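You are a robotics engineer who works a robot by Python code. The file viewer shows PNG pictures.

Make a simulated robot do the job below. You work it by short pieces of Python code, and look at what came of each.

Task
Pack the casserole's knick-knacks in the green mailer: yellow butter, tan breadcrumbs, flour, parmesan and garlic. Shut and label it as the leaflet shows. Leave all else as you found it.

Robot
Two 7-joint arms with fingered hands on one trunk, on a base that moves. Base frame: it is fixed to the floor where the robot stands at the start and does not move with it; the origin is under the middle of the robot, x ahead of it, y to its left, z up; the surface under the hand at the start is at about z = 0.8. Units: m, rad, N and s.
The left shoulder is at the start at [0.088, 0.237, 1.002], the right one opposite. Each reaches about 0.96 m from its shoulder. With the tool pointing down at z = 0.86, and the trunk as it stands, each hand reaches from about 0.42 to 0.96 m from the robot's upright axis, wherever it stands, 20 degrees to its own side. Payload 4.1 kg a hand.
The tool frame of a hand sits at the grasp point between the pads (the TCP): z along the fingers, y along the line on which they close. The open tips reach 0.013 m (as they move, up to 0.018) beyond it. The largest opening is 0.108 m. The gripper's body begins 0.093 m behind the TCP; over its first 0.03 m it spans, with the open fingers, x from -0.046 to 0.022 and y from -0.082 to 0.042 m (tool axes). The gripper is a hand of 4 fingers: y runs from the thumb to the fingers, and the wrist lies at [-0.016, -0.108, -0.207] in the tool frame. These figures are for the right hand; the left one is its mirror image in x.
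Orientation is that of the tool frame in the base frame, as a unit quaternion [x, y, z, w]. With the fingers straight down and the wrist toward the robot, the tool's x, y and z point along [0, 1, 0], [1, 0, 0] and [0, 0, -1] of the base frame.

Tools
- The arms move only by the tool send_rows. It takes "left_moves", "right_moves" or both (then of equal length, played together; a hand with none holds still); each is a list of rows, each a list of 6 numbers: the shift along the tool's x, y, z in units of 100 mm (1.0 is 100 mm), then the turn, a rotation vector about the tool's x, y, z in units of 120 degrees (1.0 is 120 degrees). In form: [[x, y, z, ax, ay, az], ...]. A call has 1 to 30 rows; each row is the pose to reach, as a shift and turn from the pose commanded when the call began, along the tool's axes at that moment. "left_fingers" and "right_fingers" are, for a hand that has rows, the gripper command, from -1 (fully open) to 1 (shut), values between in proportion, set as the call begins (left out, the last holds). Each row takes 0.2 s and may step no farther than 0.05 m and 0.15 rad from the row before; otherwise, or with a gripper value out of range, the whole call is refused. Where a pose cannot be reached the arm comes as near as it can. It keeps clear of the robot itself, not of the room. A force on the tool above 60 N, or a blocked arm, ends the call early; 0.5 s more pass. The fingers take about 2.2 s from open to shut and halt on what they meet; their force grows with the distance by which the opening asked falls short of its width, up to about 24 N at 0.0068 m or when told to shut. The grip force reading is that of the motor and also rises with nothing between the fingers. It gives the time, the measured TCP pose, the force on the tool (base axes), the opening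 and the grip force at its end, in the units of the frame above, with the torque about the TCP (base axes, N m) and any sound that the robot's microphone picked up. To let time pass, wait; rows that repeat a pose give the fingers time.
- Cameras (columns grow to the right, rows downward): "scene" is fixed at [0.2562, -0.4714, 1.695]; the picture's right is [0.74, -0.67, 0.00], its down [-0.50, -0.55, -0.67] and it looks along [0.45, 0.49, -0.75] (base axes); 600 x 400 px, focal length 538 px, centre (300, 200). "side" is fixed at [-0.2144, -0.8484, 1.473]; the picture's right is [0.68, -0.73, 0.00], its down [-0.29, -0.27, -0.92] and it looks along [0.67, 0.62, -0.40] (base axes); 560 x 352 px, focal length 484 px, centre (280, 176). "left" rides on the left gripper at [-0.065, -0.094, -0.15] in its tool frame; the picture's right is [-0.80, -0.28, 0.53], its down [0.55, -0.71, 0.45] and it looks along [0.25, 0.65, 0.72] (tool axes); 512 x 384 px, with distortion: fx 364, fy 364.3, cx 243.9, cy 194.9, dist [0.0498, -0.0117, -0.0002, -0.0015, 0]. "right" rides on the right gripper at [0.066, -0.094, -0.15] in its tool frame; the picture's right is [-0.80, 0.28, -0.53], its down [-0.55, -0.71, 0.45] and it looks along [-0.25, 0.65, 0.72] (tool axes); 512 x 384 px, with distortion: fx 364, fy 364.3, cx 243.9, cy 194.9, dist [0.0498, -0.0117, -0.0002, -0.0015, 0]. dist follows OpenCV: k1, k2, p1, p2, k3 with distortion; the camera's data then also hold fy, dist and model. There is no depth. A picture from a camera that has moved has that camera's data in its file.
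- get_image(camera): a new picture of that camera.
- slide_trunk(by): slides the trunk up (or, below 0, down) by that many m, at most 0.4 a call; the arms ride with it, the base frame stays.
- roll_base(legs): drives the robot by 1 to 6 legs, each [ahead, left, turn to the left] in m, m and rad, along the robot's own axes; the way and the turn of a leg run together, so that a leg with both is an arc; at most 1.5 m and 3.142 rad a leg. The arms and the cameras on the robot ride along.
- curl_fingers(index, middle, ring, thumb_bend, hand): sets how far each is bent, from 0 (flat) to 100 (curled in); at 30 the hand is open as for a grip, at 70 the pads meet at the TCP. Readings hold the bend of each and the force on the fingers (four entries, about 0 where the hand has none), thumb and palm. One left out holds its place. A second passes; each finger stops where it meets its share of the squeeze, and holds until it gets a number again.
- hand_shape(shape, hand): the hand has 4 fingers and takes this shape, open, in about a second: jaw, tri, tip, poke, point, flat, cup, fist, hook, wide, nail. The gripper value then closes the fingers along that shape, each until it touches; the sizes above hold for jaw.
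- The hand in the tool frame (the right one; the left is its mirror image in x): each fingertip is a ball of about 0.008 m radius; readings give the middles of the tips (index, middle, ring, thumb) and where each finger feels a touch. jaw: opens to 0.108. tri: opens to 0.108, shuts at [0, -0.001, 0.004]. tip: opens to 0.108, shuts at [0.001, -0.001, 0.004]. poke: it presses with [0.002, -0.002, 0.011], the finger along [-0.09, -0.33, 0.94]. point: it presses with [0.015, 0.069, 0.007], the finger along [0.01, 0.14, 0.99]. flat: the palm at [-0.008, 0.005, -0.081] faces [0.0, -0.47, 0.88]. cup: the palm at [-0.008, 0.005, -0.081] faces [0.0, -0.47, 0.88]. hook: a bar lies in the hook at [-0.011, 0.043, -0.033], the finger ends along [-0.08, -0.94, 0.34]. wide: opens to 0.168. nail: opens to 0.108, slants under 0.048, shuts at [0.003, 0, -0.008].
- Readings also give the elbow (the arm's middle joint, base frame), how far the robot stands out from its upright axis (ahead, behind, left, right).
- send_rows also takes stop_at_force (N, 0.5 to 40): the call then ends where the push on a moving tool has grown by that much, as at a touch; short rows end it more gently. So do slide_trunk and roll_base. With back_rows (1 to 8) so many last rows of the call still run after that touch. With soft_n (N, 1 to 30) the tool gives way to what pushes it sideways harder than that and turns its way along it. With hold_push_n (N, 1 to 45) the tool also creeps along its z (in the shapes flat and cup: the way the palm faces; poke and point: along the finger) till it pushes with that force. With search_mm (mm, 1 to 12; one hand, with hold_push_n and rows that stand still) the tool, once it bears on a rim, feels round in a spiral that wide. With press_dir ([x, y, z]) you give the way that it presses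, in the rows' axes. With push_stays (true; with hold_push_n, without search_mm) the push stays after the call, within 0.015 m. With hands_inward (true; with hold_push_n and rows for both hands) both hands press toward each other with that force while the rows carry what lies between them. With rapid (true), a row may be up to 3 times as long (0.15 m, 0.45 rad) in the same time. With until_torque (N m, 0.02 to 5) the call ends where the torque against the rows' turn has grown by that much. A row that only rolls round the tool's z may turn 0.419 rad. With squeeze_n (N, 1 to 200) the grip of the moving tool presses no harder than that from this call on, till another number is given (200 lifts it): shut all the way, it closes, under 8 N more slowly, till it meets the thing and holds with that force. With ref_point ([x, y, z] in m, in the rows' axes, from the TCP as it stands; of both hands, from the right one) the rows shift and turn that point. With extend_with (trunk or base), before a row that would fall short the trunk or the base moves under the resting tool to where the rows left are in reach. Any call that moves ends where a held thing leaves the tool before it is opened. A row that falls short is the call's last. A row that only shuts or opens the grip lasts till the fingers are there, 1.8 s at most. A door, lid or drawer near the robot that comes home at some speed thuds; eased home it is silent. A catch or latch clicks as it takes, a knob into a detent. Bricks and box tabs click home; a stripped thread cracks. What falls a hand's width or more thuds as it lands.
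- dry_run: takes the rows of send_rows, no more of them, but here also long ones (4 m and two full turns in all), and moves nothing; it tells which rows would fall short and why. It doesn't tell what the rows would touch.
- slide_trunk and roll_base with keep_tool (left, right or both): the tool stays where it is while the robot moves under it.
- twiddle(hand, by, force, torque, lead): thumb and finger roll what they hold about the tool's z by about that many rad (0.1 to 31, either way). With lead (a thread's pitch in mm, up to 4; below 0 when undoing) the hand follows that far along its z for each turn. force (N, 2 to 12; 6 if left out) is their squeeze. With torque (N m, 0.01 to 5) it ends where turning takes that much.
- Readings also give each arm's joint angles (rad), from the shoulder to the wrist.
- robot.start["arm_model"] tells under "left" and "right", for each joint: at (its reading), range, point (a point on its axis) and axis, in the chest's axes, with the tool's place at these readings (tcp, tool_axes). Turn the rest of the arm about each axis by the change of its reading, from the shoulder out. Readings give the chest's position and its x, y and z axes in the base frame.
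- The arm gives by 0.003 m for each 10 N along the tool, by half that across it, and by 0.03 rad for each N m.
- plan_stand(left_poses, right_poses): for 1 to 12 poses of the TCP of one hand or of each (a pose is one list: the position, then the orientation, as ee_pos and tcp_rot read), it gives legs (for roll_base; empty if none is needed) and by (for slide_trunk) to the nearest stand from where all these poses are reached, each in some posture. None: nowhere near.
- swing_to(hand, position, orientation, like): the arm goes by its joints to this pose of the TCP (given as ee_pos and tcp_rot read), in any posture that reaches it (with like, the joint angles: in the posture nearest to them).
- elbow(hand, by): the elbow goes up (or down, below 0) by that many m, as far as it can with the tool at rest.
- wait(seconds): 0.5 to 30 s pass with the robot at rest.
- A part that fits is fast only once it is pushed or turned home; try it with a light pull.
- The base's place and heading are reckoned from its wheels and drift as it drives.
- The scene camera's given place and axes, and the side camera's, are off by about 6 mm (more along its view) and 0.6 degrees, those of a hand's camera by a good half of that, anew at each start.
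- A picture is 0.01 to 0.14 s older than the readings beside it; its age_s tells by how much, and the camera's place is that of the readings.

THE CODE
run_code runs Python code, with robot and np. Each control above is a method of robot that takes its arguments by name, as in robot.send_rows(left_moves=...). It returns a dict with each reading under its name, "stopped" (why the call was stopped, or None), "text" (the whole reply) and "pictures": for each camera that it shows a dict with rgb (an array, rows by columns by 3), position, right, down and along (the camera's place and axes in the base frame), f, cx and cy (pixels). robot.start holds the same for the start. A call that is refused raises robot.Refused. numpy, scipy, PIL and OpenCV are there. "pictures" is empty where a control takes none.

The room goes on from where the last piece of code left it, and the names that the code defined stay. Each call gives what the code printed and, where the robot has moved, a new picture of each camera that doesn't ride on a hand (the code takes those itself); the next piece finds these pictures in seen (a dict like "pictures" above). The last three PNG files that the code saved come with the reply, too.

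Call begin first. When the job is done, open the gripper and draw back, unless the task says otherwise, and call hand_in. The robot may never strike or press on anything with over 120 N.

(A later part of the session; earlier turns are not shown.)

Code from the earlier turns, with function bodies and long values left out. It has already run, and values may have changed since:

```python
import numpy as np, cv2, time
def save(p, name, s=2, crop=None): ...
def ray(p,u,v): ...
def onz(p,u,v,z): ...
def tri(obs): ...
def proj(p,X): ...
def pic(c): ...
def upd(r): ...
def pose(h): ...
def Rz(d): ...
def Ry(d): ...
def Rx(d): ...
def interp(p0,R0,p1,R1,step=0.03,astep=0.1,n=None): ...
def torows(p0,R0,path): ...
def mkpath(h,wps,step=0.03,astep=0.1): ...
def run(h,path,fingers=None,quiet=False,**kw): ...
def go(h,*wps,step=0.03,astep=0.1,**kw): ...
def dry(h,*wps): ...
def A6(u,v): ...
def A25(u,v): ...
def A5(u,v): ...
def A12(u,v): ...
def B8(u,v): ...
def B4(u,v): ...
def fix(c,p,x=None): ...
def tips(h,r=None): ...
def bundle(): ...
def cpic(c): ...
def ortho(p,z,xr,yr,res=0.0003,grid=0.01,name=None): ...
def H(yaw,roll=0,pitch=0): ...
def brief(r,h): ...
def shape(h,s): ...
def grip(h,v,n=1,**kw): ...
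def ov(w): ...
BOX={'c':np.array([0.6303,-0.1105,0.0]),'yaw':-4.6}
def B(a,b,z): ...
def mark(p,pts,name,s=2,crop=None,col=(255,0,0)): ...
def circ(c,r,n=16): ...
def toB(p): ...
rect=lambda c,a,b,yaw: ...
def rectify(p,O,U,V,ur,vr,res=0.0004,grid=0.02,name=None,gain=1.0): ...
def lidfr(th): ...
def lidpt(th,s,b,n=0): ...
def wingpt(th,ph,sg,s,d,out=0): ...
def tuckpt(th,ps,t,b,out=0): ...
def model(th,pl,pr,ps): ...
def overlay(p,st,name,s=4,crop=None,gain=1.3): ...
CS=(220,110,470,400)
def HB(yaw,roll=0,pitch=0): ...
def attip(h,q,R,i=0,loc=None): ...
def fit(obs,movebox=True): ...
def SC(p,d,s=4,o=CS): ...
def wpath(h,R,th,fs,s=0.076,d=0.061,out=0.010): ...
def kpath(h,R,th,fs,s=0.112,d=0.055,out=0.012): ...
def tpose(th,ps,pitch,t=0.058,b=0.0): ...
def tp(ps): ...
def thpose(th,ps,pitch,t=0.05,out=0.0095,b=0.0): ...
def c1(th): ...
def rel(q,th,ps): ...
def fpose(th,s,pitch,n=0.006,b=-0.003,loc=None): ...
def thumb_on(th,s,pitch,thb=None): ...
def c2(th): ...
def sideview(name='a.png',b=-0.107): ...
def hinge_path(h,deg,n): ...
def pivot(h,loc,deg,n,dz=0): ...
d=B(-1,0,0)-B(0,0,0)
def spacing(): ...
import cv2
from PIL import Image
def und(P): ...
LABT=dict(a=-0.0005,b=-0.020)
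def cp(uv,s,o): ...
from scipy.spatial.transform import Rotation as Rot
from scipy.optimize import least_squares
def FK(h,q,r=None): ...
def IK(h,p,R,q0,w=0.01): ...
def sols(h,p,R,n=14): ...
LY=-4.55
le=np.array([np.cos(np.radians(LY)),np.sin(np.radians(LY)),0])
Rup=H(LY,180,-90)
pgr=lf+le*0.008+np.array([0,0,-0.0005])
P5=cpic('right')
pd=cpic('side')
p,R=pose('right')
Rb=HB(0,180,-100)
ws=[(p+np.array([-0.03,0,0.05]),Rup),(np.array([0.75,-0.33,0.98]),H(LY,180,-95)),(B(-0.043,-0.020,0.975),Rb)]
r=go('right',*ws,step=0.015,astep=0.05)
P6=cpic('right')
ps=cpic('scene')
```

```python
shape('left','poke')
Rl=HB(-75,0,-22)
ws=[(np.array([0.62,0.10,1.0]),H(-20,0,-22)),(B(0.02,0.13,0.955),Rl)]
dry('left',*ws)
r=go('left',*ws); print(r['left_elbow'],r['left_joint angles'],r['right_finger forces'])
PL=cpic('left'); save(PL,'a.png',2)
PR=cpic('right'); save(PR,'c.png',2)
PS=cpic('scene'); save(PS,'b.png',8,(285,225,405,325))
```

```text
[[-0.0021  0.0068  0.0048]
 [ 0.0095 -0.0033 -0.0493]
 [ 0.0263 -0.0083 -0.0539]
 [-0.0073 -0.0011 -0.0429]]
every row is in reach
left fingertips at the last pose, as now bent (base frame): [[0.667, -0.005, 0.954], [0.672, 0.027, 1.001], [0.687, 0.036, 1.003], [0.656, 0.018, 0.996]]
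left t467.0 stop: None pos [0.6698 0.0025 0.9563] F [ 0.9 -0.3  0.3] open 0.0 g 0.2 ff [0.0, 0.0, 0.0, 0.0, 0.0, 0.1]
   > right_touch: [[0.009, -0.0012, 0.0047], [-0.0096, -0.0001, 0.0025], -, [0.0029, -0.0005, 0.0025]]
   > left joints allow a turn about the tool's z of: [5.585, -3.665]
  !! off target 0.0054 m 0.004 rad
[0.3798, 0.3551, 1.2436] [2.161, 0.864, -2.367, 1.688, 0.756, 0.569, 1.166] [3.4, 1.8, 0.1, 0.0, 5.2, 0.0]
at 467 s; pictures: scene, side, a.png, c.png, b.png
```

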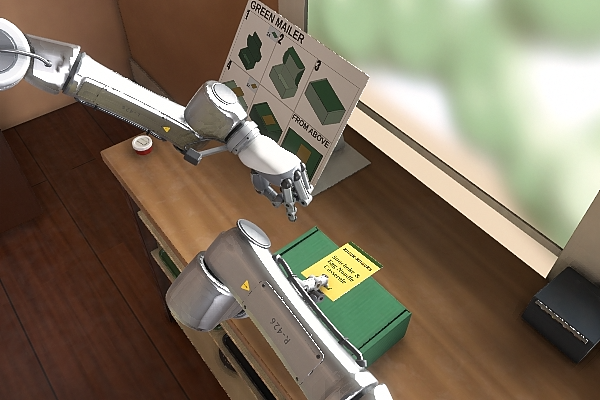

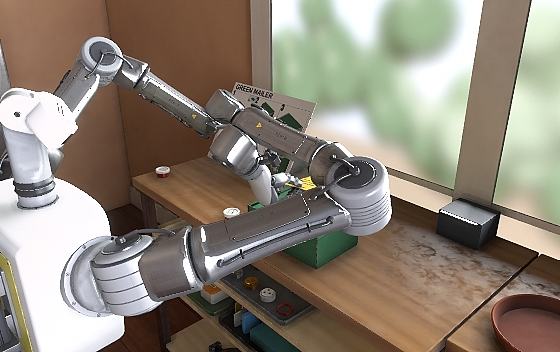

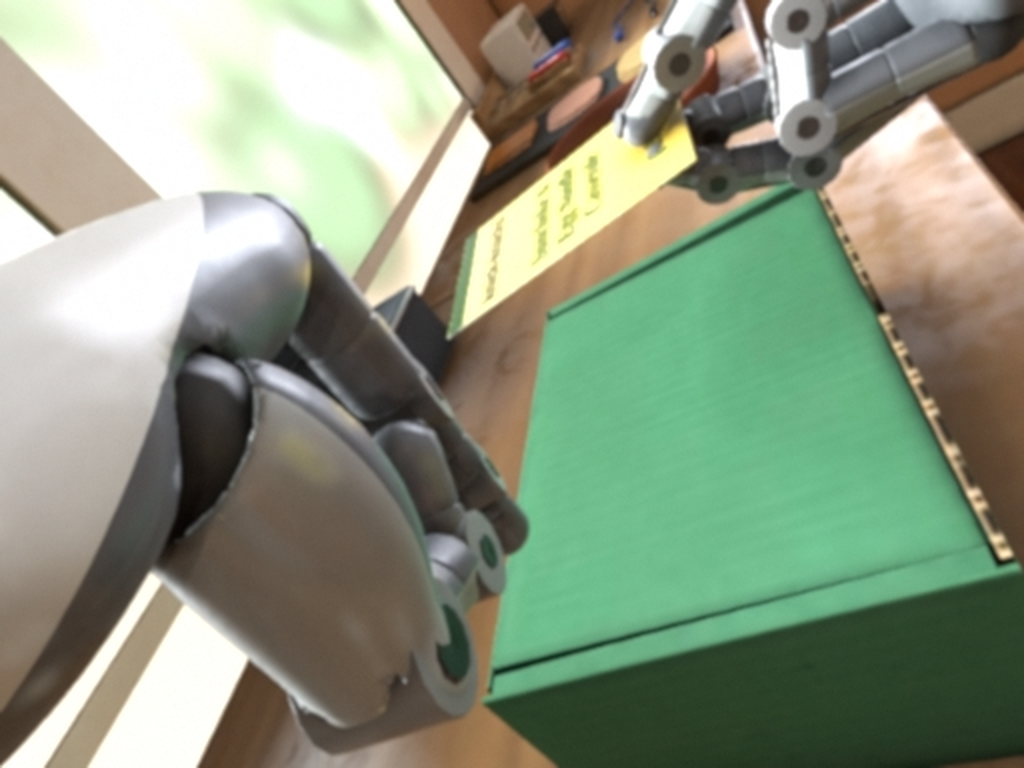

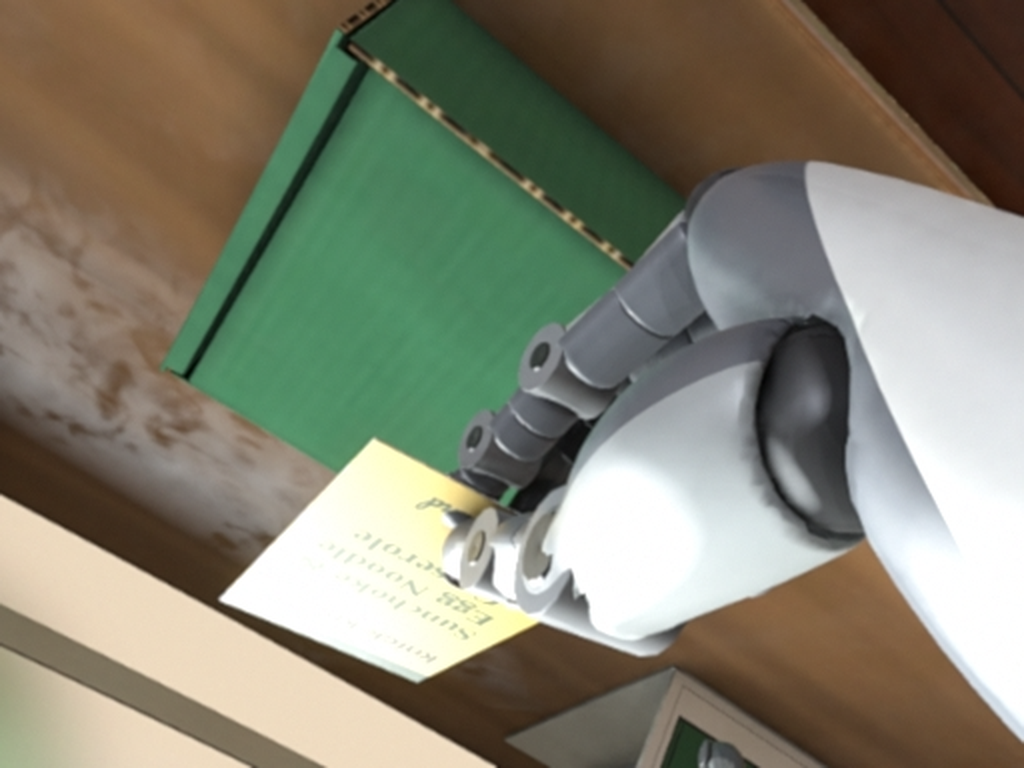

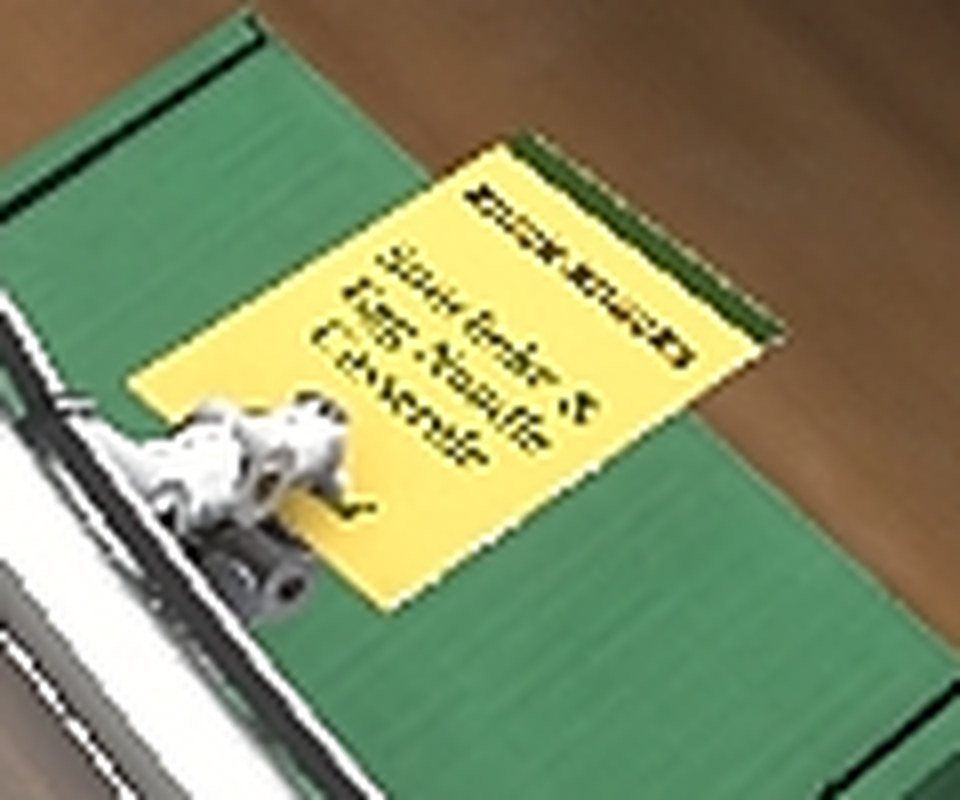

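```python
LW,LL=0.0762,0.1143
LC=dict(FL=np.array([-LL/2,LW/2,0]),FR=np.array([-LL/2,-LW/2,0]),BL=np.array([LL/2,LW/2,0]),BR=np.array([LL/2,-LW/2,0]))
def pj(p,X_): return np.array(proj(p,X_)).ravel()[:2]
def fitlab(obs,x0=None):
    def f(x):
        R=Rot.from_rotvec(x[3:]); return np.concatenate([pj(p,x[:3]+R.apply(LC[k]))-np.array(uv) for p,k,uv in obs])
    s=least_squares(f,x0 if x0 is not None else np.r_[pose('right')[0]+[0.045,0,0],0,0,0])
    c,R=s.x[:3],Rot.from_rotvec(s.x[3:]); print('res',s.fun.round(1))
    for k in LC: print(k,np.round(toB(c+R.apply(LC[k])),4))
    print('centre',np.round(toB(c),4),'yaw,pitch,roll rel box',(Rot.from_euler('z',-BOX['yaw'],degrees=True)*R).as_euler('ZYX',degrees=True).round(1))
    return c,R
def OB(p,d_,s,o=(0,0)): return [(p,k,cp(uv,s,o)) for k,uv in d_.items()]
obs=OB(PS,dict(FL=(124,381),FR=(389,612),BR=(789,331),BL=(527,128)),8,(285,225))+OB(PL,dict(FL=(697,160),BL=(446,340),BR=(466,238)),2)+OB(PR,dict(FR=(374,437),BR=(219,599),BL=(417,683)),2)
c,Rlab=fitlab(obs)
p,R=pose('right'); LH=(R.inv().apply(c-p),R.inv()*Rlab); print(LH[0],LH[1].as_matrix().round(3))
for nm,cam,uv in [('BL',PL,(485,702)),('BR',PL,(547,316)),('FL',PL,(1020,563)),('FR',PR,(337,29)),('BR',PR,(161,369))]:
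    u,v=cp(uv,2,(0,0)); print(nm,np.round(toB(onz(cam,u,v,0.886)),4))
print(np.round(toB(tri([(PL,)+cp((547,316),2,(0,0)),(PR,)+cp((161,369),2,(0,0)),(PS,)+cp((768,812),4,CS[:2])])[0]),4))
print(np.round(toB(tri([(PL,)+cp((485,702),2,(0,0)),(PS,)+cp((384,463),4,CS[:2])])[0]),4))
```

```text
res [ 0.1  0.7 -0.5  0.2  0.2 -0.2  0.1  0.2 -1.6 -0.2  0.2 -1.1 -0.7  0.6  0.6 -0.5 -0.4  0.6  1.  -1. ]
FL [-0.0526  0.0156  0.9729]
FR [-0.0517 -0.0602  0.9808]
BL [0.0612 0.016  0.9623]
BR [ 0.0621 -0.0598  0.9702]
centre [ 0.0047 -0.0221  0.9715] yaw,pitch,roll rel box [ 0.2  5.3 -6. ]
[ 0.0025 -0.0054  0.0476] [[-0.006 -0.995 -0.104]
 [-0.077  0.104 -0.992]
 [ 0.997  0.002 -0.077]]
BL [0.0783 0.1267 0.886 ]
BR [ 0.0777 -0.1186  0.886 ]
FL [-0.0814  0.126   0.886 ]
FR [-0.0802 -0.123   0.886 ]
BR [ 0.0801 -0.1233  0.886 ]
[ 0.0803 -0.1235  0.8844]
[0.0803 0.1258 0.885 ]
at 467 s; pictures: none, as the robot has not moved
```

```python
def onb(p,uv,b,s=2):
    u,v=cp(uv,s,(0,0)); rr=ray(p,u,v)
    o_,d_=(rr if isinstance(rr,tuple) else (np.array(p['position']),rr))
    n=B(0,1,0)-B(0,0,0); t=(b-(o_-B(0,0,0))@n)/(d_@n); return o_+t*d_
p,R=pose('right')
FP={}
for k,uv,b in [('dip',(714,186),0.001),('dipB',(716,204),0.001),('pip',(813,168),0.002),('pipB',(815,191),0.002),('ringpip',(808,127),0.022),('ringpipB',(810,155),0.022),('prox',(900,115),0.0),('mcp',(1000,55),0.01)]:
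    X_=onb(PL,uv,b); FP[k]=R.inv().apply(X_-p); print(k,np.round(toB(X_),4),FP[k].round(4))
def labpose(phi,dz=0.0,da=0.0,db=0.0,yaw=0.0,zl=0.884):
    Rlw=Rot.from_euler('ZY',[BOX['yaw']+yaw,phi],degrees=True)
    far=B(LABT['a']+LL/2+da,LABT['b']+0.001+db,zl+dz)
    c=far-Rlw.apply([LL/2,0,0])
    Rt=Rlw*LH[1].inv(); pt=c-Rt.apply(LH[0]); return pt,Rt
for phi in (8,10,12,14,16,18):
    pt,Rt=labpose(phi)
    print(phi,np.round(toB(pt),4),{k:np.round(toB(pt+Rt.apply(FP[k]))[[0,2]],3).tolist() for k in ('dipB','pipB','ringpipB','prox')}, np.round(toB(pt+Rt.apply([0.01,0.006,0.004]))[2]-0.008,4))
```

```text
dip [-0.0523  0.001   0.9553] [-0.0204  0.0202 -0.006 ]
dipB [-0.0499  0.001   0.9489] [-0.0204  0.0261 -0.0025]
pip [-0.0815  0.002   0.9434] [-0.0213  0.0368 -0.0328]
pipB [-0.079   0.002   0.9355] [-0.0213  0.0442 -0.0289]
ringpip [-0.085   0.022   0.9654] [-0.0413  0.0158 -0.04  ]
ringpipB [-0.0823  0.022   0.9571] [-0.0413  0.0235 -0.0359]
prox [-0.1093  0.      0.944 ] [-0.0192  0.0409 -0.0603]
mcp [-0.135   0.01    0.9498] [-0.0292  0.0395 -0.0866]
8 [-0.0475 -0.016   0.8972] {'dipB': [-0.055, 0.874], 'pipB': [-0.085, 0.863], 'ringpipB': [-0.087, 0.886], 'prox': [-0.115, 0.872]} 0.8815
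10 [-0.047  -0.016   0.9008] {'dipB': [-0.055, 0.878], 'pipB': [-0.085, 0.868], 'ringpipB': [-0.087, 0.891], 'prox': [-0.115, 0.878]} 0.885
12 [-0.0464 -0.016   0.9044] {'dipB': [-0.056, 0.882], 'pipB': [-0.086, 0.873], 'ringpipB': [-0.086, 0.896], 'prox': [-0.115, 0.884]} 0.8885
14 [-0.0456 -0.016   0.908 ] {'dipB': [-0.056, 0.886], 'pipB': [-0.086, 0.878], 'ringpipB': [-0.086, 0.901], 'prox': [-0.115, 0.89]} 0.8921
16 [-0.0447 -0.016   0.9115] {'dipB': [-0.055, 0.89], 'pipB': [-0.086, 0.883], 'ringpipB': [-0.085, 0.906], 'prox': [-0.115, 0.896]} 0.8956
18 [-0.0437 -0.016   0.9151] {'dipB': [-0.055, 0.894], 'pipB': [-0.086, 0.888], 'ringpipB': [-0.084, 0.911], 'prox': [-0.114, 0.902]} 0.8991
at 467 s; pictures: none, as the robot has not moved
```

```python
pt,Rt=labpose(20,dz=0.015)
dry('right',(pt+np.array([0,0,0.02]),Rt),(pt,Rt),labpose(20),(labpose(20)[0]+d*0.05,Rt))
r=go('right',(pt+np.array([0,0,0.025]),Rt),(pt,Rt),step=0.01,astep=0.04); r=go('right',(pt,Rt)); print(r['right_elbow'],r['right_joint angles'],r['right_finger forces'])
r=go('left',(B(0.048,0.075,0.905),Rl)); 
r=go('left',(B(0.048,0.075,0.890),Rl),step=0.002,stop_at_force=1.5); print(np.round(toB(tips('left')[0]),4),r.get('left_touch'))
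PL=cpic('left'); save(PL,'a.png',2)
PR=cpic('right'); save(PR,'c.png',2)
PS=cpic('scene'); save(PS,'b.png',8,(275,235,395,335))
```

```text
every row is in reach
right fingertips at the last pose, as now bent (base frame): [[0.548, -0.148, 0.911], [0.548, -0.128, 0.91], [0.486, -0.109, 0.953], [0.552, -0.141, 0.923]]
right t469.5 stop: None pos [ 0.5976 -0.1409  0.9326] F [-0.6 -1.1  1.5] open 0.0 g 7.8 ff [3.6, 2.1, 0.1, 0.1, 5.5, 0.0]
   > right_touch: [[0.0091, -0.0005, 0.0043], [-0.0101, -0.0003, 0.0015], -, [0.0022, -0.0015, 0.0049]]
   > right joints allow a turn about the tool's z of: [2.443, -3.316]
right t470.9 stop: None pos [ 0.5954 -0.1391  0.9332] F [-0.3  0.   0.8] open 0.0 g 6.9 ff [3.4, 1.8, 0.0, 0.1, 5.4, 0.1]
   > right_touch: [[0.0091, -0.0016, 0.0042], [-0.0098, -0.0001, 0.0039], -, [0.0013, -0.0012, 0.0036]]
   > right joints allow a turn about the tool's z of: [2.443, -3.316]
[0.3945, -0.4556, 1.1012] [1.58, 1.044, -1.122, 1.997, -1.761, 1.51, 1.407] [3.4, 1.8, 0.0, 0.1, 5.4, 0.1]
left t472.0 stop: None pos [ 0.687  -0.0528  0.9032] F [0.4 0.1 0.3] open 0.0 g 0.1 ff [0.0, 0.1, 0.0, 0.0, 0.0, 0.1]
   > right_touch: [[0.0093, -0.0008, 0.0038], [-0.0091, -0.0005, 0.0028], -, [0.0013, -0.0012, 0.0037]]
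   > left joints allow a turn about the tool's z of: [1.571, -3.665]
  !! off target 0.0041 m 0.005 rad
left t474.1 stop: stopped in row 7 (left hand): the force on the tool changed by as much as was asked; the commanded pose now lies on the row's line, as far along as the tool got pos [ 0.6919 -0.0522  0.8947] F [0.7 0.7 1.1] open 0.0 g 0.0 ff [0.7, 0.1, 0.0, 0.0, 0.0, 0.1]
   > left_touch: [[-0.0016, -0.0022, 0.0097], -, -, -]
   > right_touch: [[0.0093, -0.0011, 0.0038], [-0.0105, -0.0008, 0.0031], -, [0.0017, -0.0012, 0.0043]]
   > left joints allow a turn about the tool's z of: [1.571, -3.84]
   > stopped in row 7 (left hand): the force on the tool changed by as much as was asked; the commanded pose now lies on the row's line, as far along as the tool got
  !! off target 0.0049 m 0.005 rad
[0.0481 0.0724 0.8918] [[-0.0016, -0.0022, 0.0097], None, None, None]
at 474 s; pictures: scene, side, a.png, c.png, b.png
```

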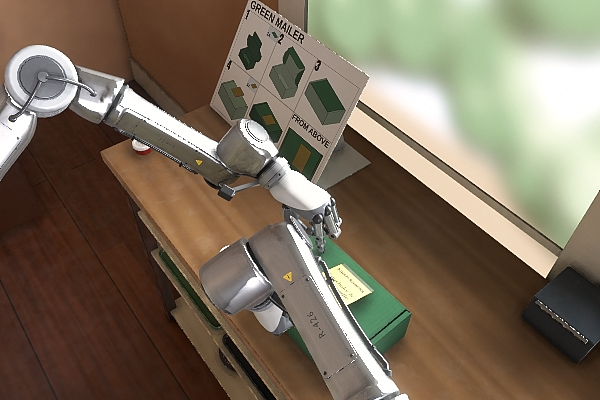

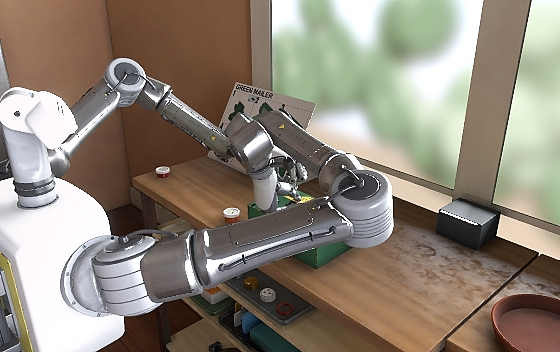

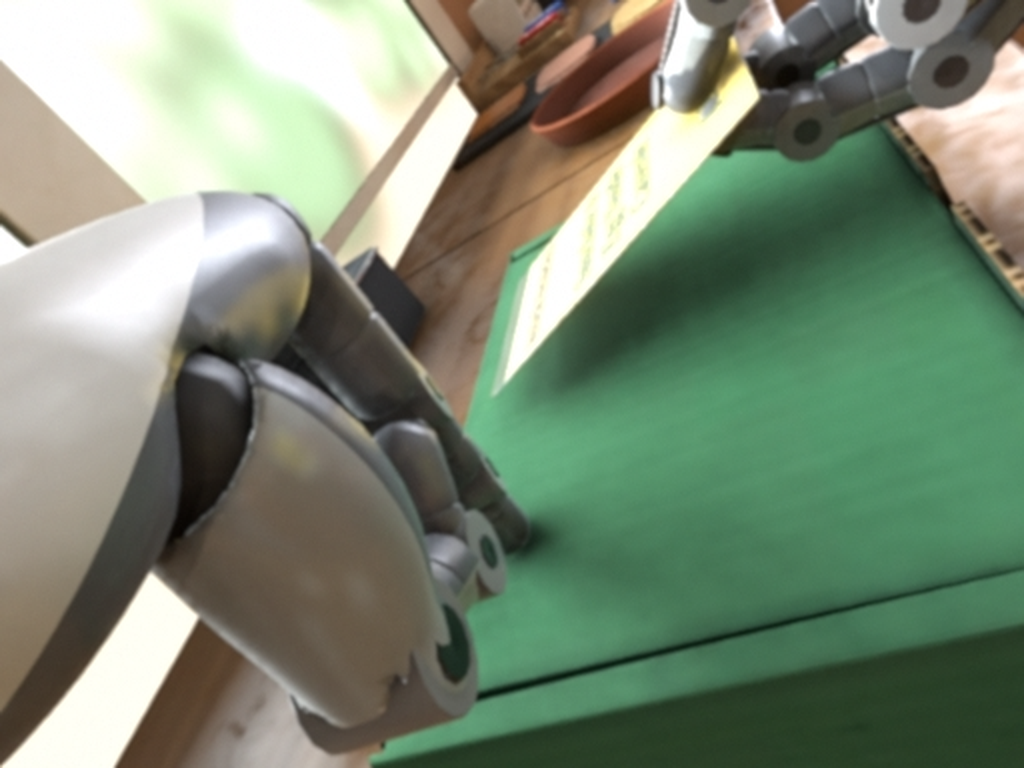

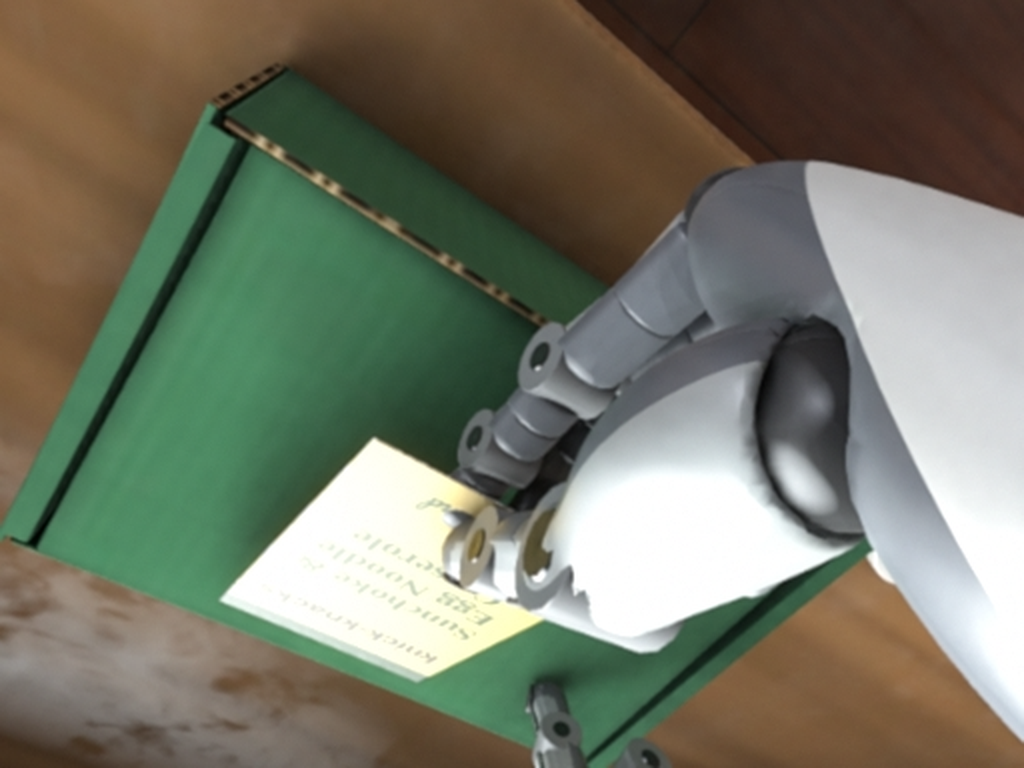

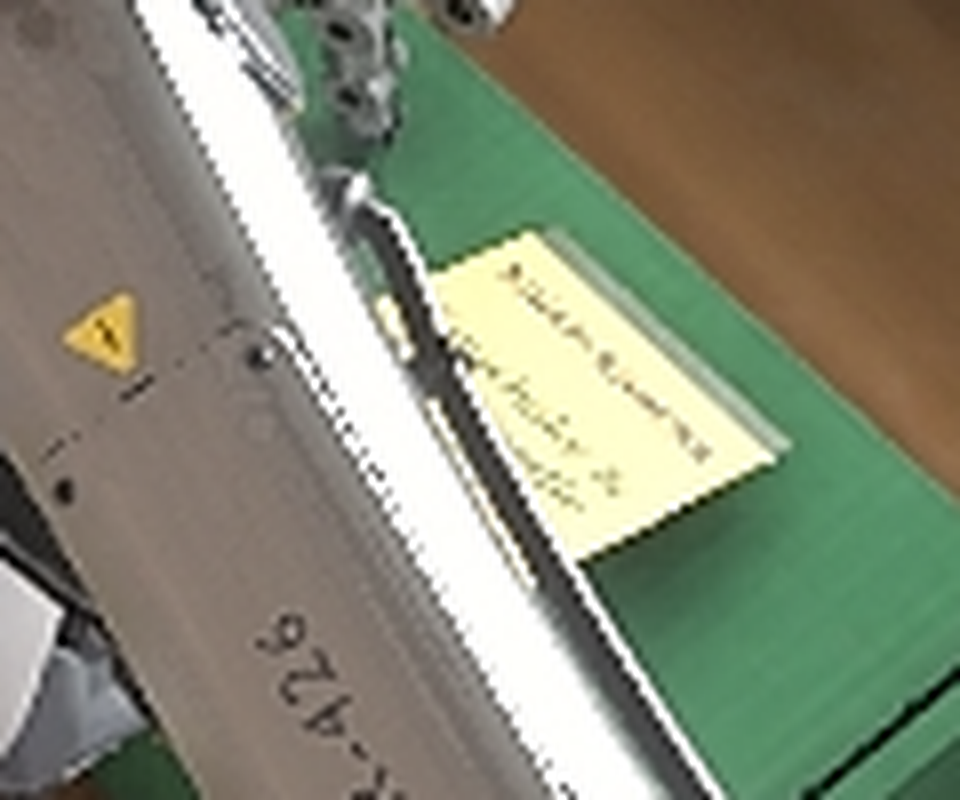

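```python
obs=OB(PS,dict(BR=(794,446),BL=(556,226)),8,(275,235))+OB(PL,dict(FL=(760,96),BL=(494,397),BR=(524,272)),2)+OB(PR,dict(FR=(374,437),BR=(220,599),BL=(417,683)),2)
c,Rlab=fitlab(obs)
p,R=pose('right'); print(R.inv().apply(c-p),LH[0], np.degrees((LH[1].inv()*R.inv()*Rlab).as_rotvec()))
for nm,cam,uv in [('BL',PL,(369,762)),('BR',PL,(510,258)),('FR',PR,(210,104)),('BR',PR,(0,536)),('BL',PR,(583,772))]:
    u,v=cp(uv,2,(0,0)); print(nm,np.round(toB(onz(cam,u,v,0.886)),4))
print('want far edge a',LABT['a']+LL/2,'b',LABT['b']+LW/2,LABT['b']-LW/2)
```

```text
res [-0.3  0.4 -0.6  0.4 -0.1 -1.  -0.7 -0.6 -2.3  2.7  1.5 -0.4 -2.1 -0.   0.4 -1.8]
FL [-0.0532  0.0206  0.9379]
FR [-0.0535 -0.0556  0.9386]
BL [0.054  0.0198 0.8983]
BR [ 0.0537 -0.0564  0.899 ]
centre [ 0.0003 -0.0179  0.9185] yaw,pitch,roll rel box [-0.4 20.3 -0.6]
[ 0.0012 -0.0052  0.0462] [ 0.0025 -0.0054  0.0476] [-0.4252  0.1232 -0.423 ]
BL [0.0797 0.1264 0.886 ]
BR [ 0.0778 -0.1185  0.886 ]
FR [-0.0807 -0.1217  0.886 ]
BR [ 0.0768 -0.1218  0.886 ]
BL [0.0804 0.1182 0.886 ]
want far edge a 0.05665 b 0.0181 -0.0581
at 474 s; pictures: none, as the robot has not moved
```

```python
r=go('left',(B(0.048,0.068,0.915),Rl))
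p,R=pose('right'); LH=(R.inv().apply(c-p),R.inv()*Rlab)
def labnow():
    p,R=pose('right'); c=p+R.apply(LH[0]); Rw=R*LH[1]
    return {k:np.round(toB(c+Rw.apply(LC[k])),4).tolist() for k in ('BL','BR','FL','FR')}
pt,Rt=labpose(20,dz=0.004,da=-0.0005,db=-0.0003)
r=go('right',(pt,Rt),step=0.003); print(labnow())
for k in range(3):
    e=pt-pose('right')[0]
    if np.linalg.norm(e[:2])<0.0013: break
    r=go('right',(pt-e*0.3,Rt)); print(labnow())
PL=cpic('left'); save(PL,'a.png',2)
PR=cpic('right'); save(PR,'c.png',2)
```

```text
left t474.8 stop: None pos [ 0.6904 -0.0578  0.915 ] F [ 0.6 -1.2  0.1] open 0.0 g 0.0 ff [0.0, 0.0, 0.1, 0.1, 0.0, 0.0]
   > right_touch: [[0.0088, -0.0009, 0.0041], [-0.0101, 0.0001, 0.0031], -, [0.0024, -0.0009, 0.0035]]
   > left joints allow a turn about the tool's z of: [1.396, -3.665]
right t476.1 stop: None pos [ 0.5985 -0.1418  0.9226] F [ 0.8 -1.1  0.3] open 0.0 g 7.4 ff [3.6, 2.0, 0.0, 0.1, 5.4, 0.0]
   > right_touch: [[0.0089, -0.001, 0.0037], [-0.0089, -0.0008, 0.0024], -, [0.0014, -0.0015, 0.0039]]
   > right joints allow a turn about the tool's z of: [2.618, -3.316]
{'BL': [0.0568, 0.0181, 0.8881], 'BR': [0.0567, -0.0581, 0.888], 'FL': [-0.0505, 0.0182, 0.9276], 'FR': [-0.0506, -0.058, 0.9275]}
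at 476 s; pictures: scene, side, a.png, c.png
```

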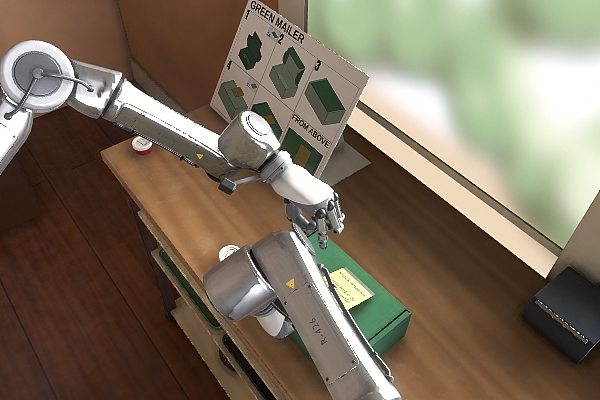

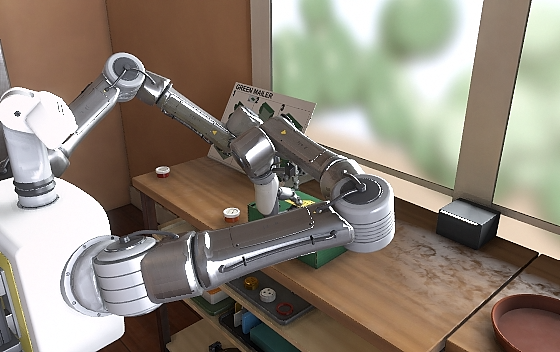

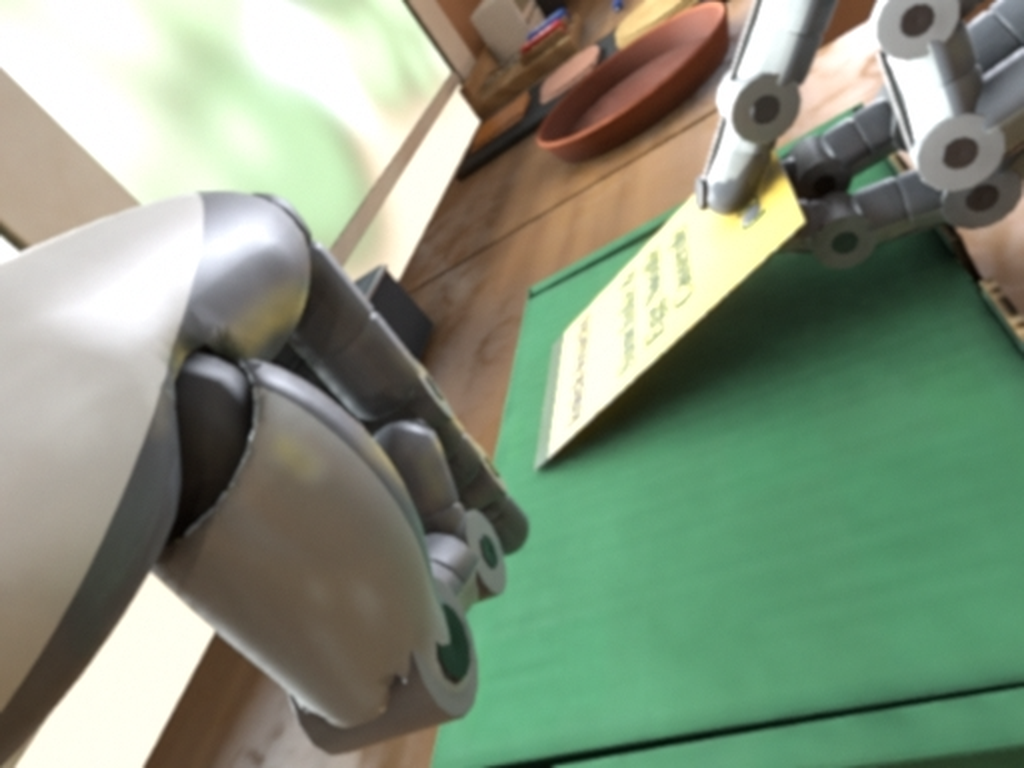

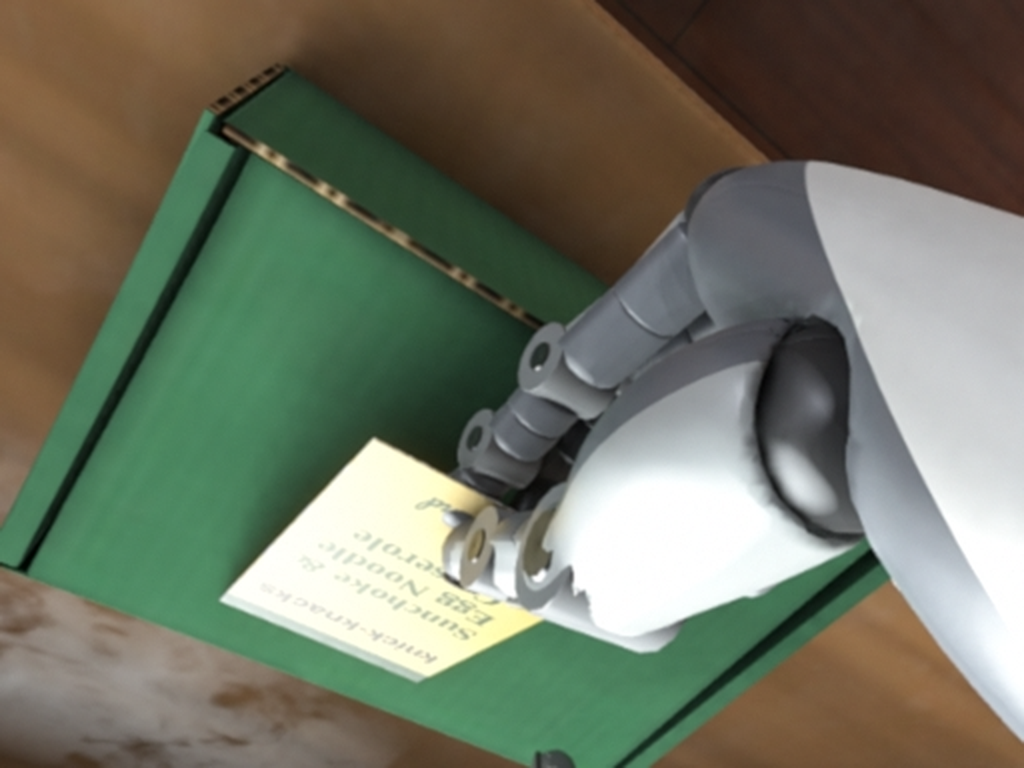

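```python
def rel(h,dw,n=3,**kw):
    mv=pose(h)[1].inv().apply(np.array(dw,float))*10
    rows=[list(mv*(i+1)/n)+[0,0,0] for i in range(n)]
    r=robot.send_rows(**{h+'_moves':rows},**kw); upd(r); return r
def edgecrop(P,name): save(P,name,6,(95,205,285,355))
PR0=PR
r=rel('right',[0,0,-0.005],4,stop_at_force=2.5); brief(r,'right'); print(labnow(),r['right_finger forces'])
PR=cpic('right'); PL=cpic('left'); save(PL,'a.png',2)
a=PR0['rgb'][205:355,95:285].astype(float); b=PR['rgb'][205:355,95:285].astype(float)
im=np.dstack([a[...,0],b[...,0],b[...,0]]).astype(np.uint8)
Image.fromarray(im).resize((190*6,150*6),Image.BICUBIC).save('c.png')
```

```text
right t477.4 stop: None pos [ 0.5974 -0.1419  0.9163] F [0.7 0.4 0.1] open 0.0 g 6.8 ff [3.4, 2.2, 0.0, 0.1, 5.6, 0.0]
   > right_touch: [[0.0097, -0.001, 0.0042], [-0.0098, 0.0015, 0.0035], -, [0.0028, -0.0005, 0.0033]]
   > right joints allow a turn about the tool's z of: [2.618, -3.316]
{'BL': [0.0557, 0.018, 0.8818], 'BR': [0.0556, -0.0582, 0.8817], 'FL': [-0.0516, 0.0181, 0.9213], 'FR': [-0.0517, -0.0581, 0.9212]} [3.4, 2.2, 0.0, 0.1, 5.6, 0.0]
at 477 s; pictures: scene, side, a.png, c.png
```

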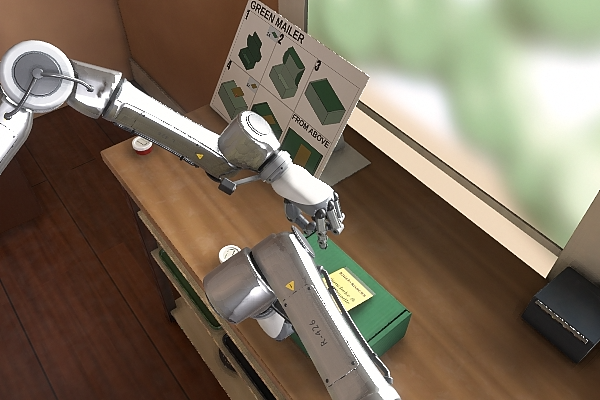

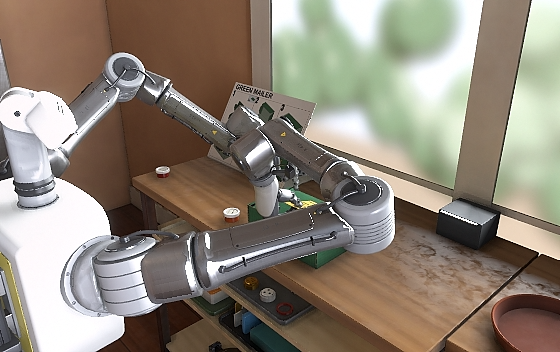

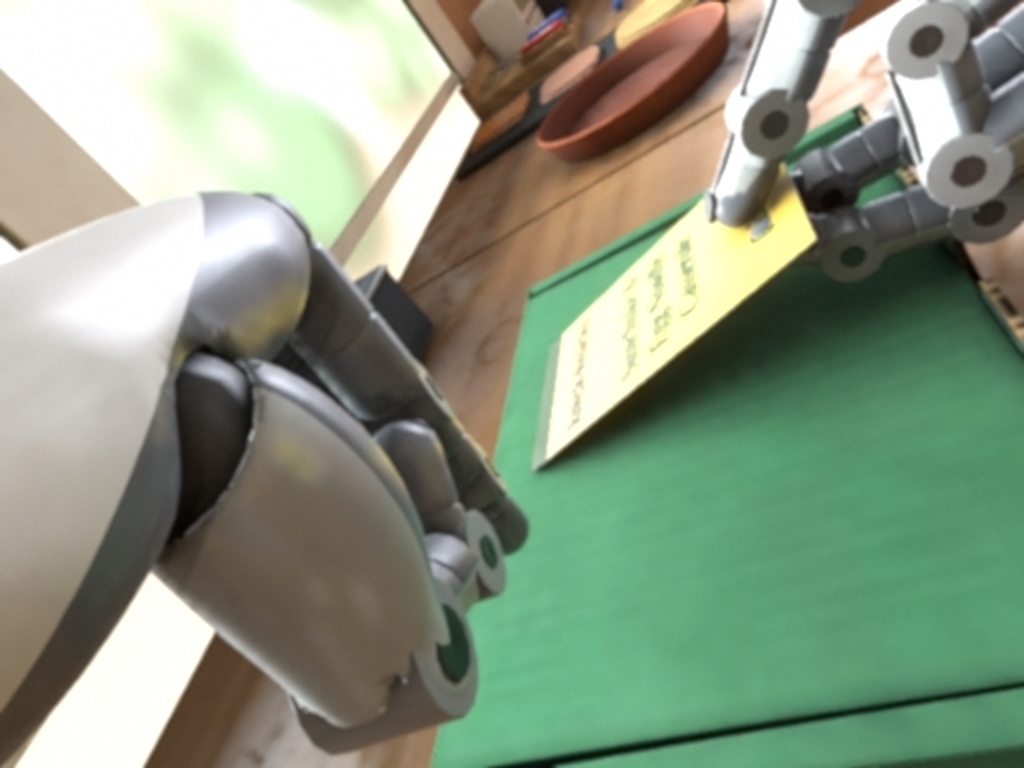

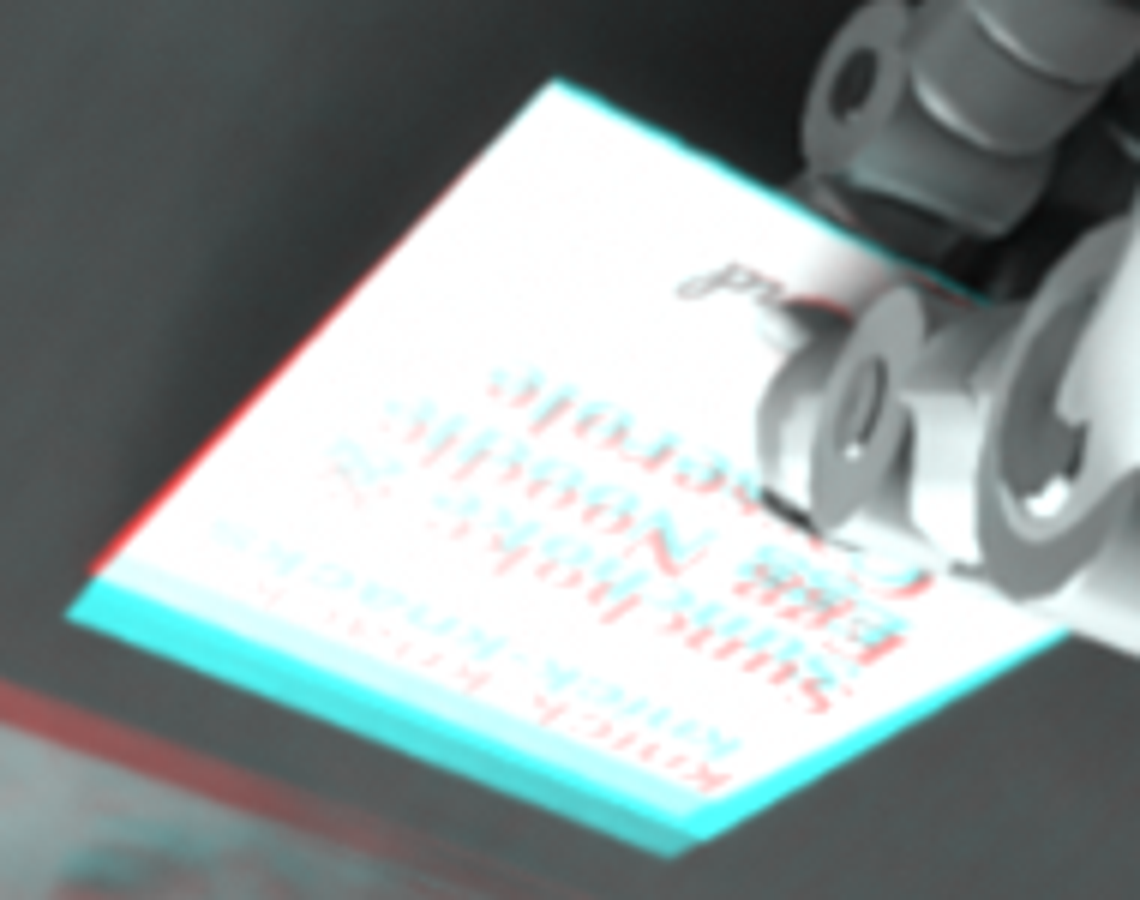

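```python
obs=OB(PL,dict(FL=(817,240),BL=(532,470),BR=(552,345)),2)+OB(PR,dict(FR=(556,74),BR=(65,615),BL=(670,858)),6,(95,205))
c,Rlab=fitlab(obs)
Rl2=HB(-85,0,-22)
ws=[(B(0.050,0.03,0.925),Rl2),(B(0.049,-0.018,0.912),Rl2)]
dry('left',*ws)
r=go('left',*ws,step=0.015); r=go('left',ws[-1]); print(np.round(toB(tips('left')[0]),4),r['left_elbow'],r['right_finger forces'])
PR=cpic('right'); PL=cpic('left'); save(PL,'a.png',2); save(PR,'c.png',2)
```

```text
res [-1.1 -0.6 -1.2  0.4 -2.4 -0.8  0.7 -1.1  0.  -0.3  1.2 -2.1]
FL [-0.05    0.0178  0.9188]
FR [-0.0499 -0.0584  0.9191]
BL [0.0596 0.0178 0.8863]
BR [ 0.0597 -0.0584  0.8866]
centre [ 0.0048 -0.0203  0.9027] yaw,pitch,roll rel box [ 0.  16.5 -0.2]
every row is in reach
left fingertips at the last pose, as now bent (base frame): [[0.685, -0.147, 0.909], [0.695, -0.121, 0.957], [0.712, -0.114, 0.965], [0.679, -0.125, 0.952]]
left t479.4 stop: None pos [ 0.6863 -0.1437  0.9123] F [0.1 0.2 0.4] open 0.0 g 0.1 ff [0.1, 0.0, 0.1, 0.0, 0.1, 0.0]
   > right_touch: [[0.0095, -0.0018, 0.0037], [-0.0102, 0.0014, 0.0032], -, [0.002, -0.0003, 0.0039]]
   > left joints allow a turn about the tool's z of: [0.873, -1.92]
left t480.9 stop: None pos [ 0.6902 -0.1437  0.9115] F [0.7 0.4 0.4] open 0.0 g 0.0 ff [0.1, 0.1, 0.1, 0.0, 0.0, 0.0]
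   > right_touch: [[0.0091, -0.0012, 0.0037], [-0.0107, 0.0014, 0.003], -, [0.0013, -0.0013, 0.0036]]
   > left joints allow a turn about the tool's z of: [0.698, -1.92]
[ 0.0497 -0.0188  0.9086] [0.4437, 0.2446, 1.1748] [3.3, 2.2, 0.0, 0.1, 5.6, 0.1]
at 481 s; pictures: scene, side, a.png, c.png
```

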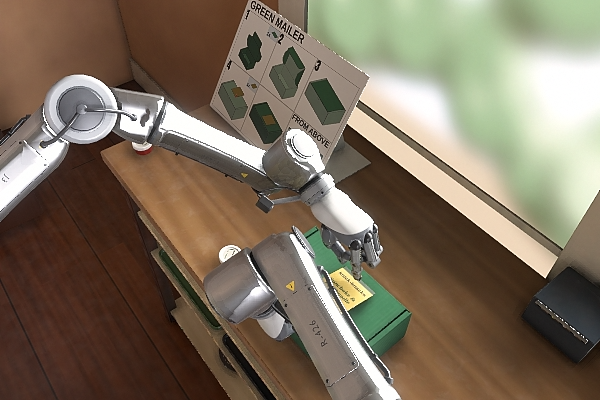

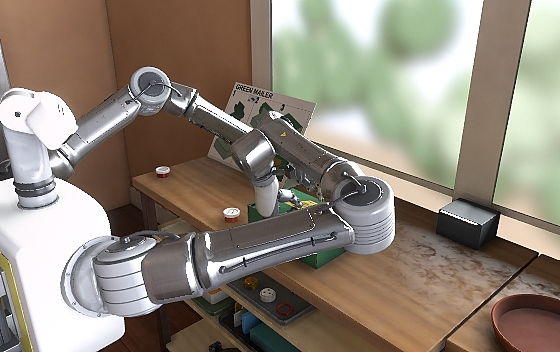

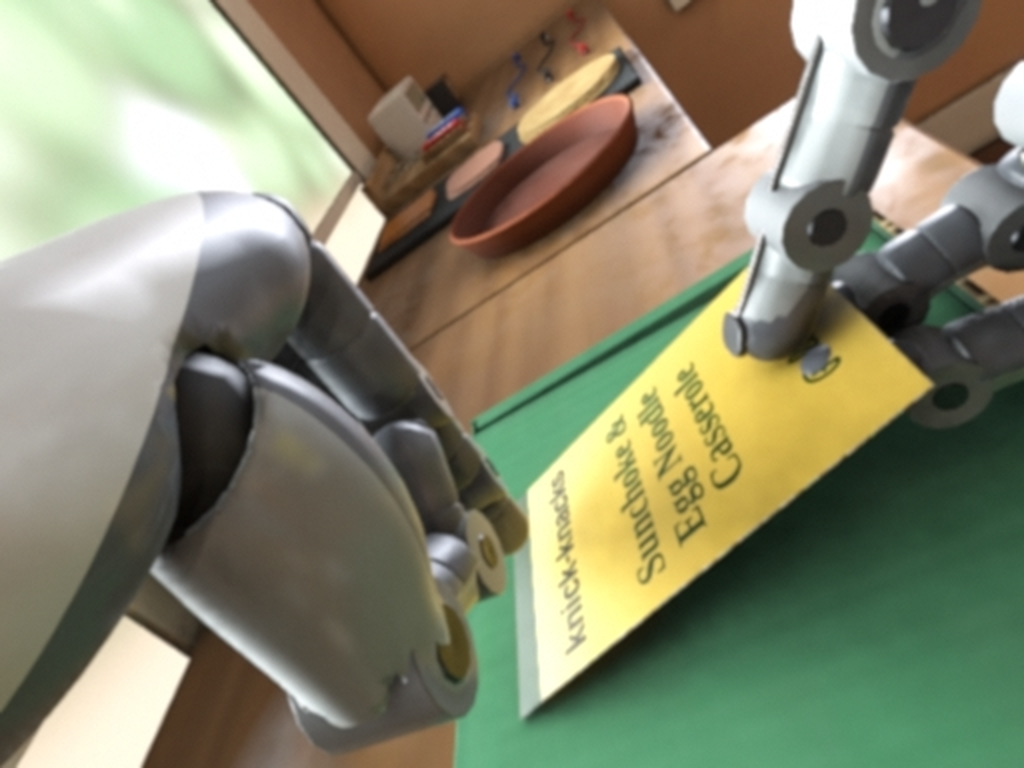

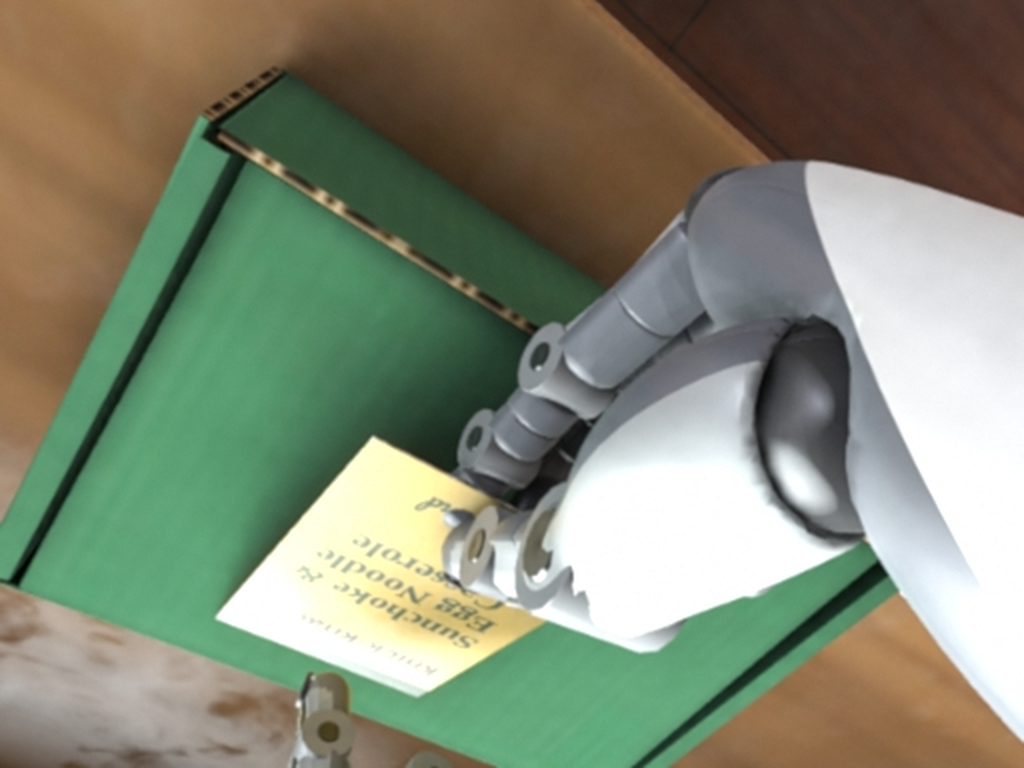

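```python
U_=B(0,-1,0)-B(0,0,0); V_=B(-1,0,0)-B(0,0,0)
def lidview(P,z=0.885,res=0.00025):
    us=np.arange(-0.135,0.135,res); vs=np.arange(-0.092,0.092,res)
    UU,VV=np.meshgrid(us,vs); Xw=B(0,0,z)+UU[...,None]*U_+VV[...,None]*V_
    Xf=Xw.reshape(-1,3)-np.array(P['position'])
    cx=Xf@np.array(P['right']); cy=Xf@np.array(P['down']); cz=Xf@np.array(P['along'])
    x=cx/cz; y=cy/cz
    if P.get('dist') is not None:
        k1,k2,p1,p2,k3=P['dist']; r2=x*x+y*y; f=1+k1*r2+k2*r2*r2
        x,y=x*f+2*p1*x*y+p2*(r2+2*x*x), y*f+p1*(r2+2*y*y)+2*p2*x*y
    u=P['f']*x+P['cx']; v=P.get('fy',P['f'])*y+P['cy']
    # align with proj()'s pixel convention
    off=pj(P,Xw[len(vs)//2,len(us)//2])-np.array([u.reshape(UU.shape)[len(vs)//2,len(us)//2],v.reshape(UU.shape)[len(vs)//2,len(us)//2]])
    im=cv2.remap(P['rgb'],(u+off[0]).reshape(UU.shape).astype(np.float32),(v+off[1]).reshape(UU.shape).astype(np.float32),cv2.INTER_CUBIC)
    im=np.ascontiguousarray(im)
    def px(a,b): return (int(round((-b+0.135)/res)),int(round((-a+0.092)/res)))
    cv2.rectangle(im,px(0.0785,0.1225),px(-0.0785,-0.1225),(255,0,0),1)
    cv2.rectangle(im,px(LABT['a']+LL/2,LABT['b']+LW/2),px(LABT['a']-LL/2,LABT['b']-LW/2),(0,0,255),1)
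    return im,off
im,off=lidview(PR); print(off); Image.fromarray(im).save('a.png')
im,off=lidview(PL); print(off); Image.fromarray(im).save('b.png')
PS=cpic('scene'); im,off=lidview(PS); print(off); Image.fromarray(im).save('c.png')
```

```text
[0. 0.]
[0. 0.]
[0. 0.]
at 481 s; pictures: a.png, b.png, c.png
```

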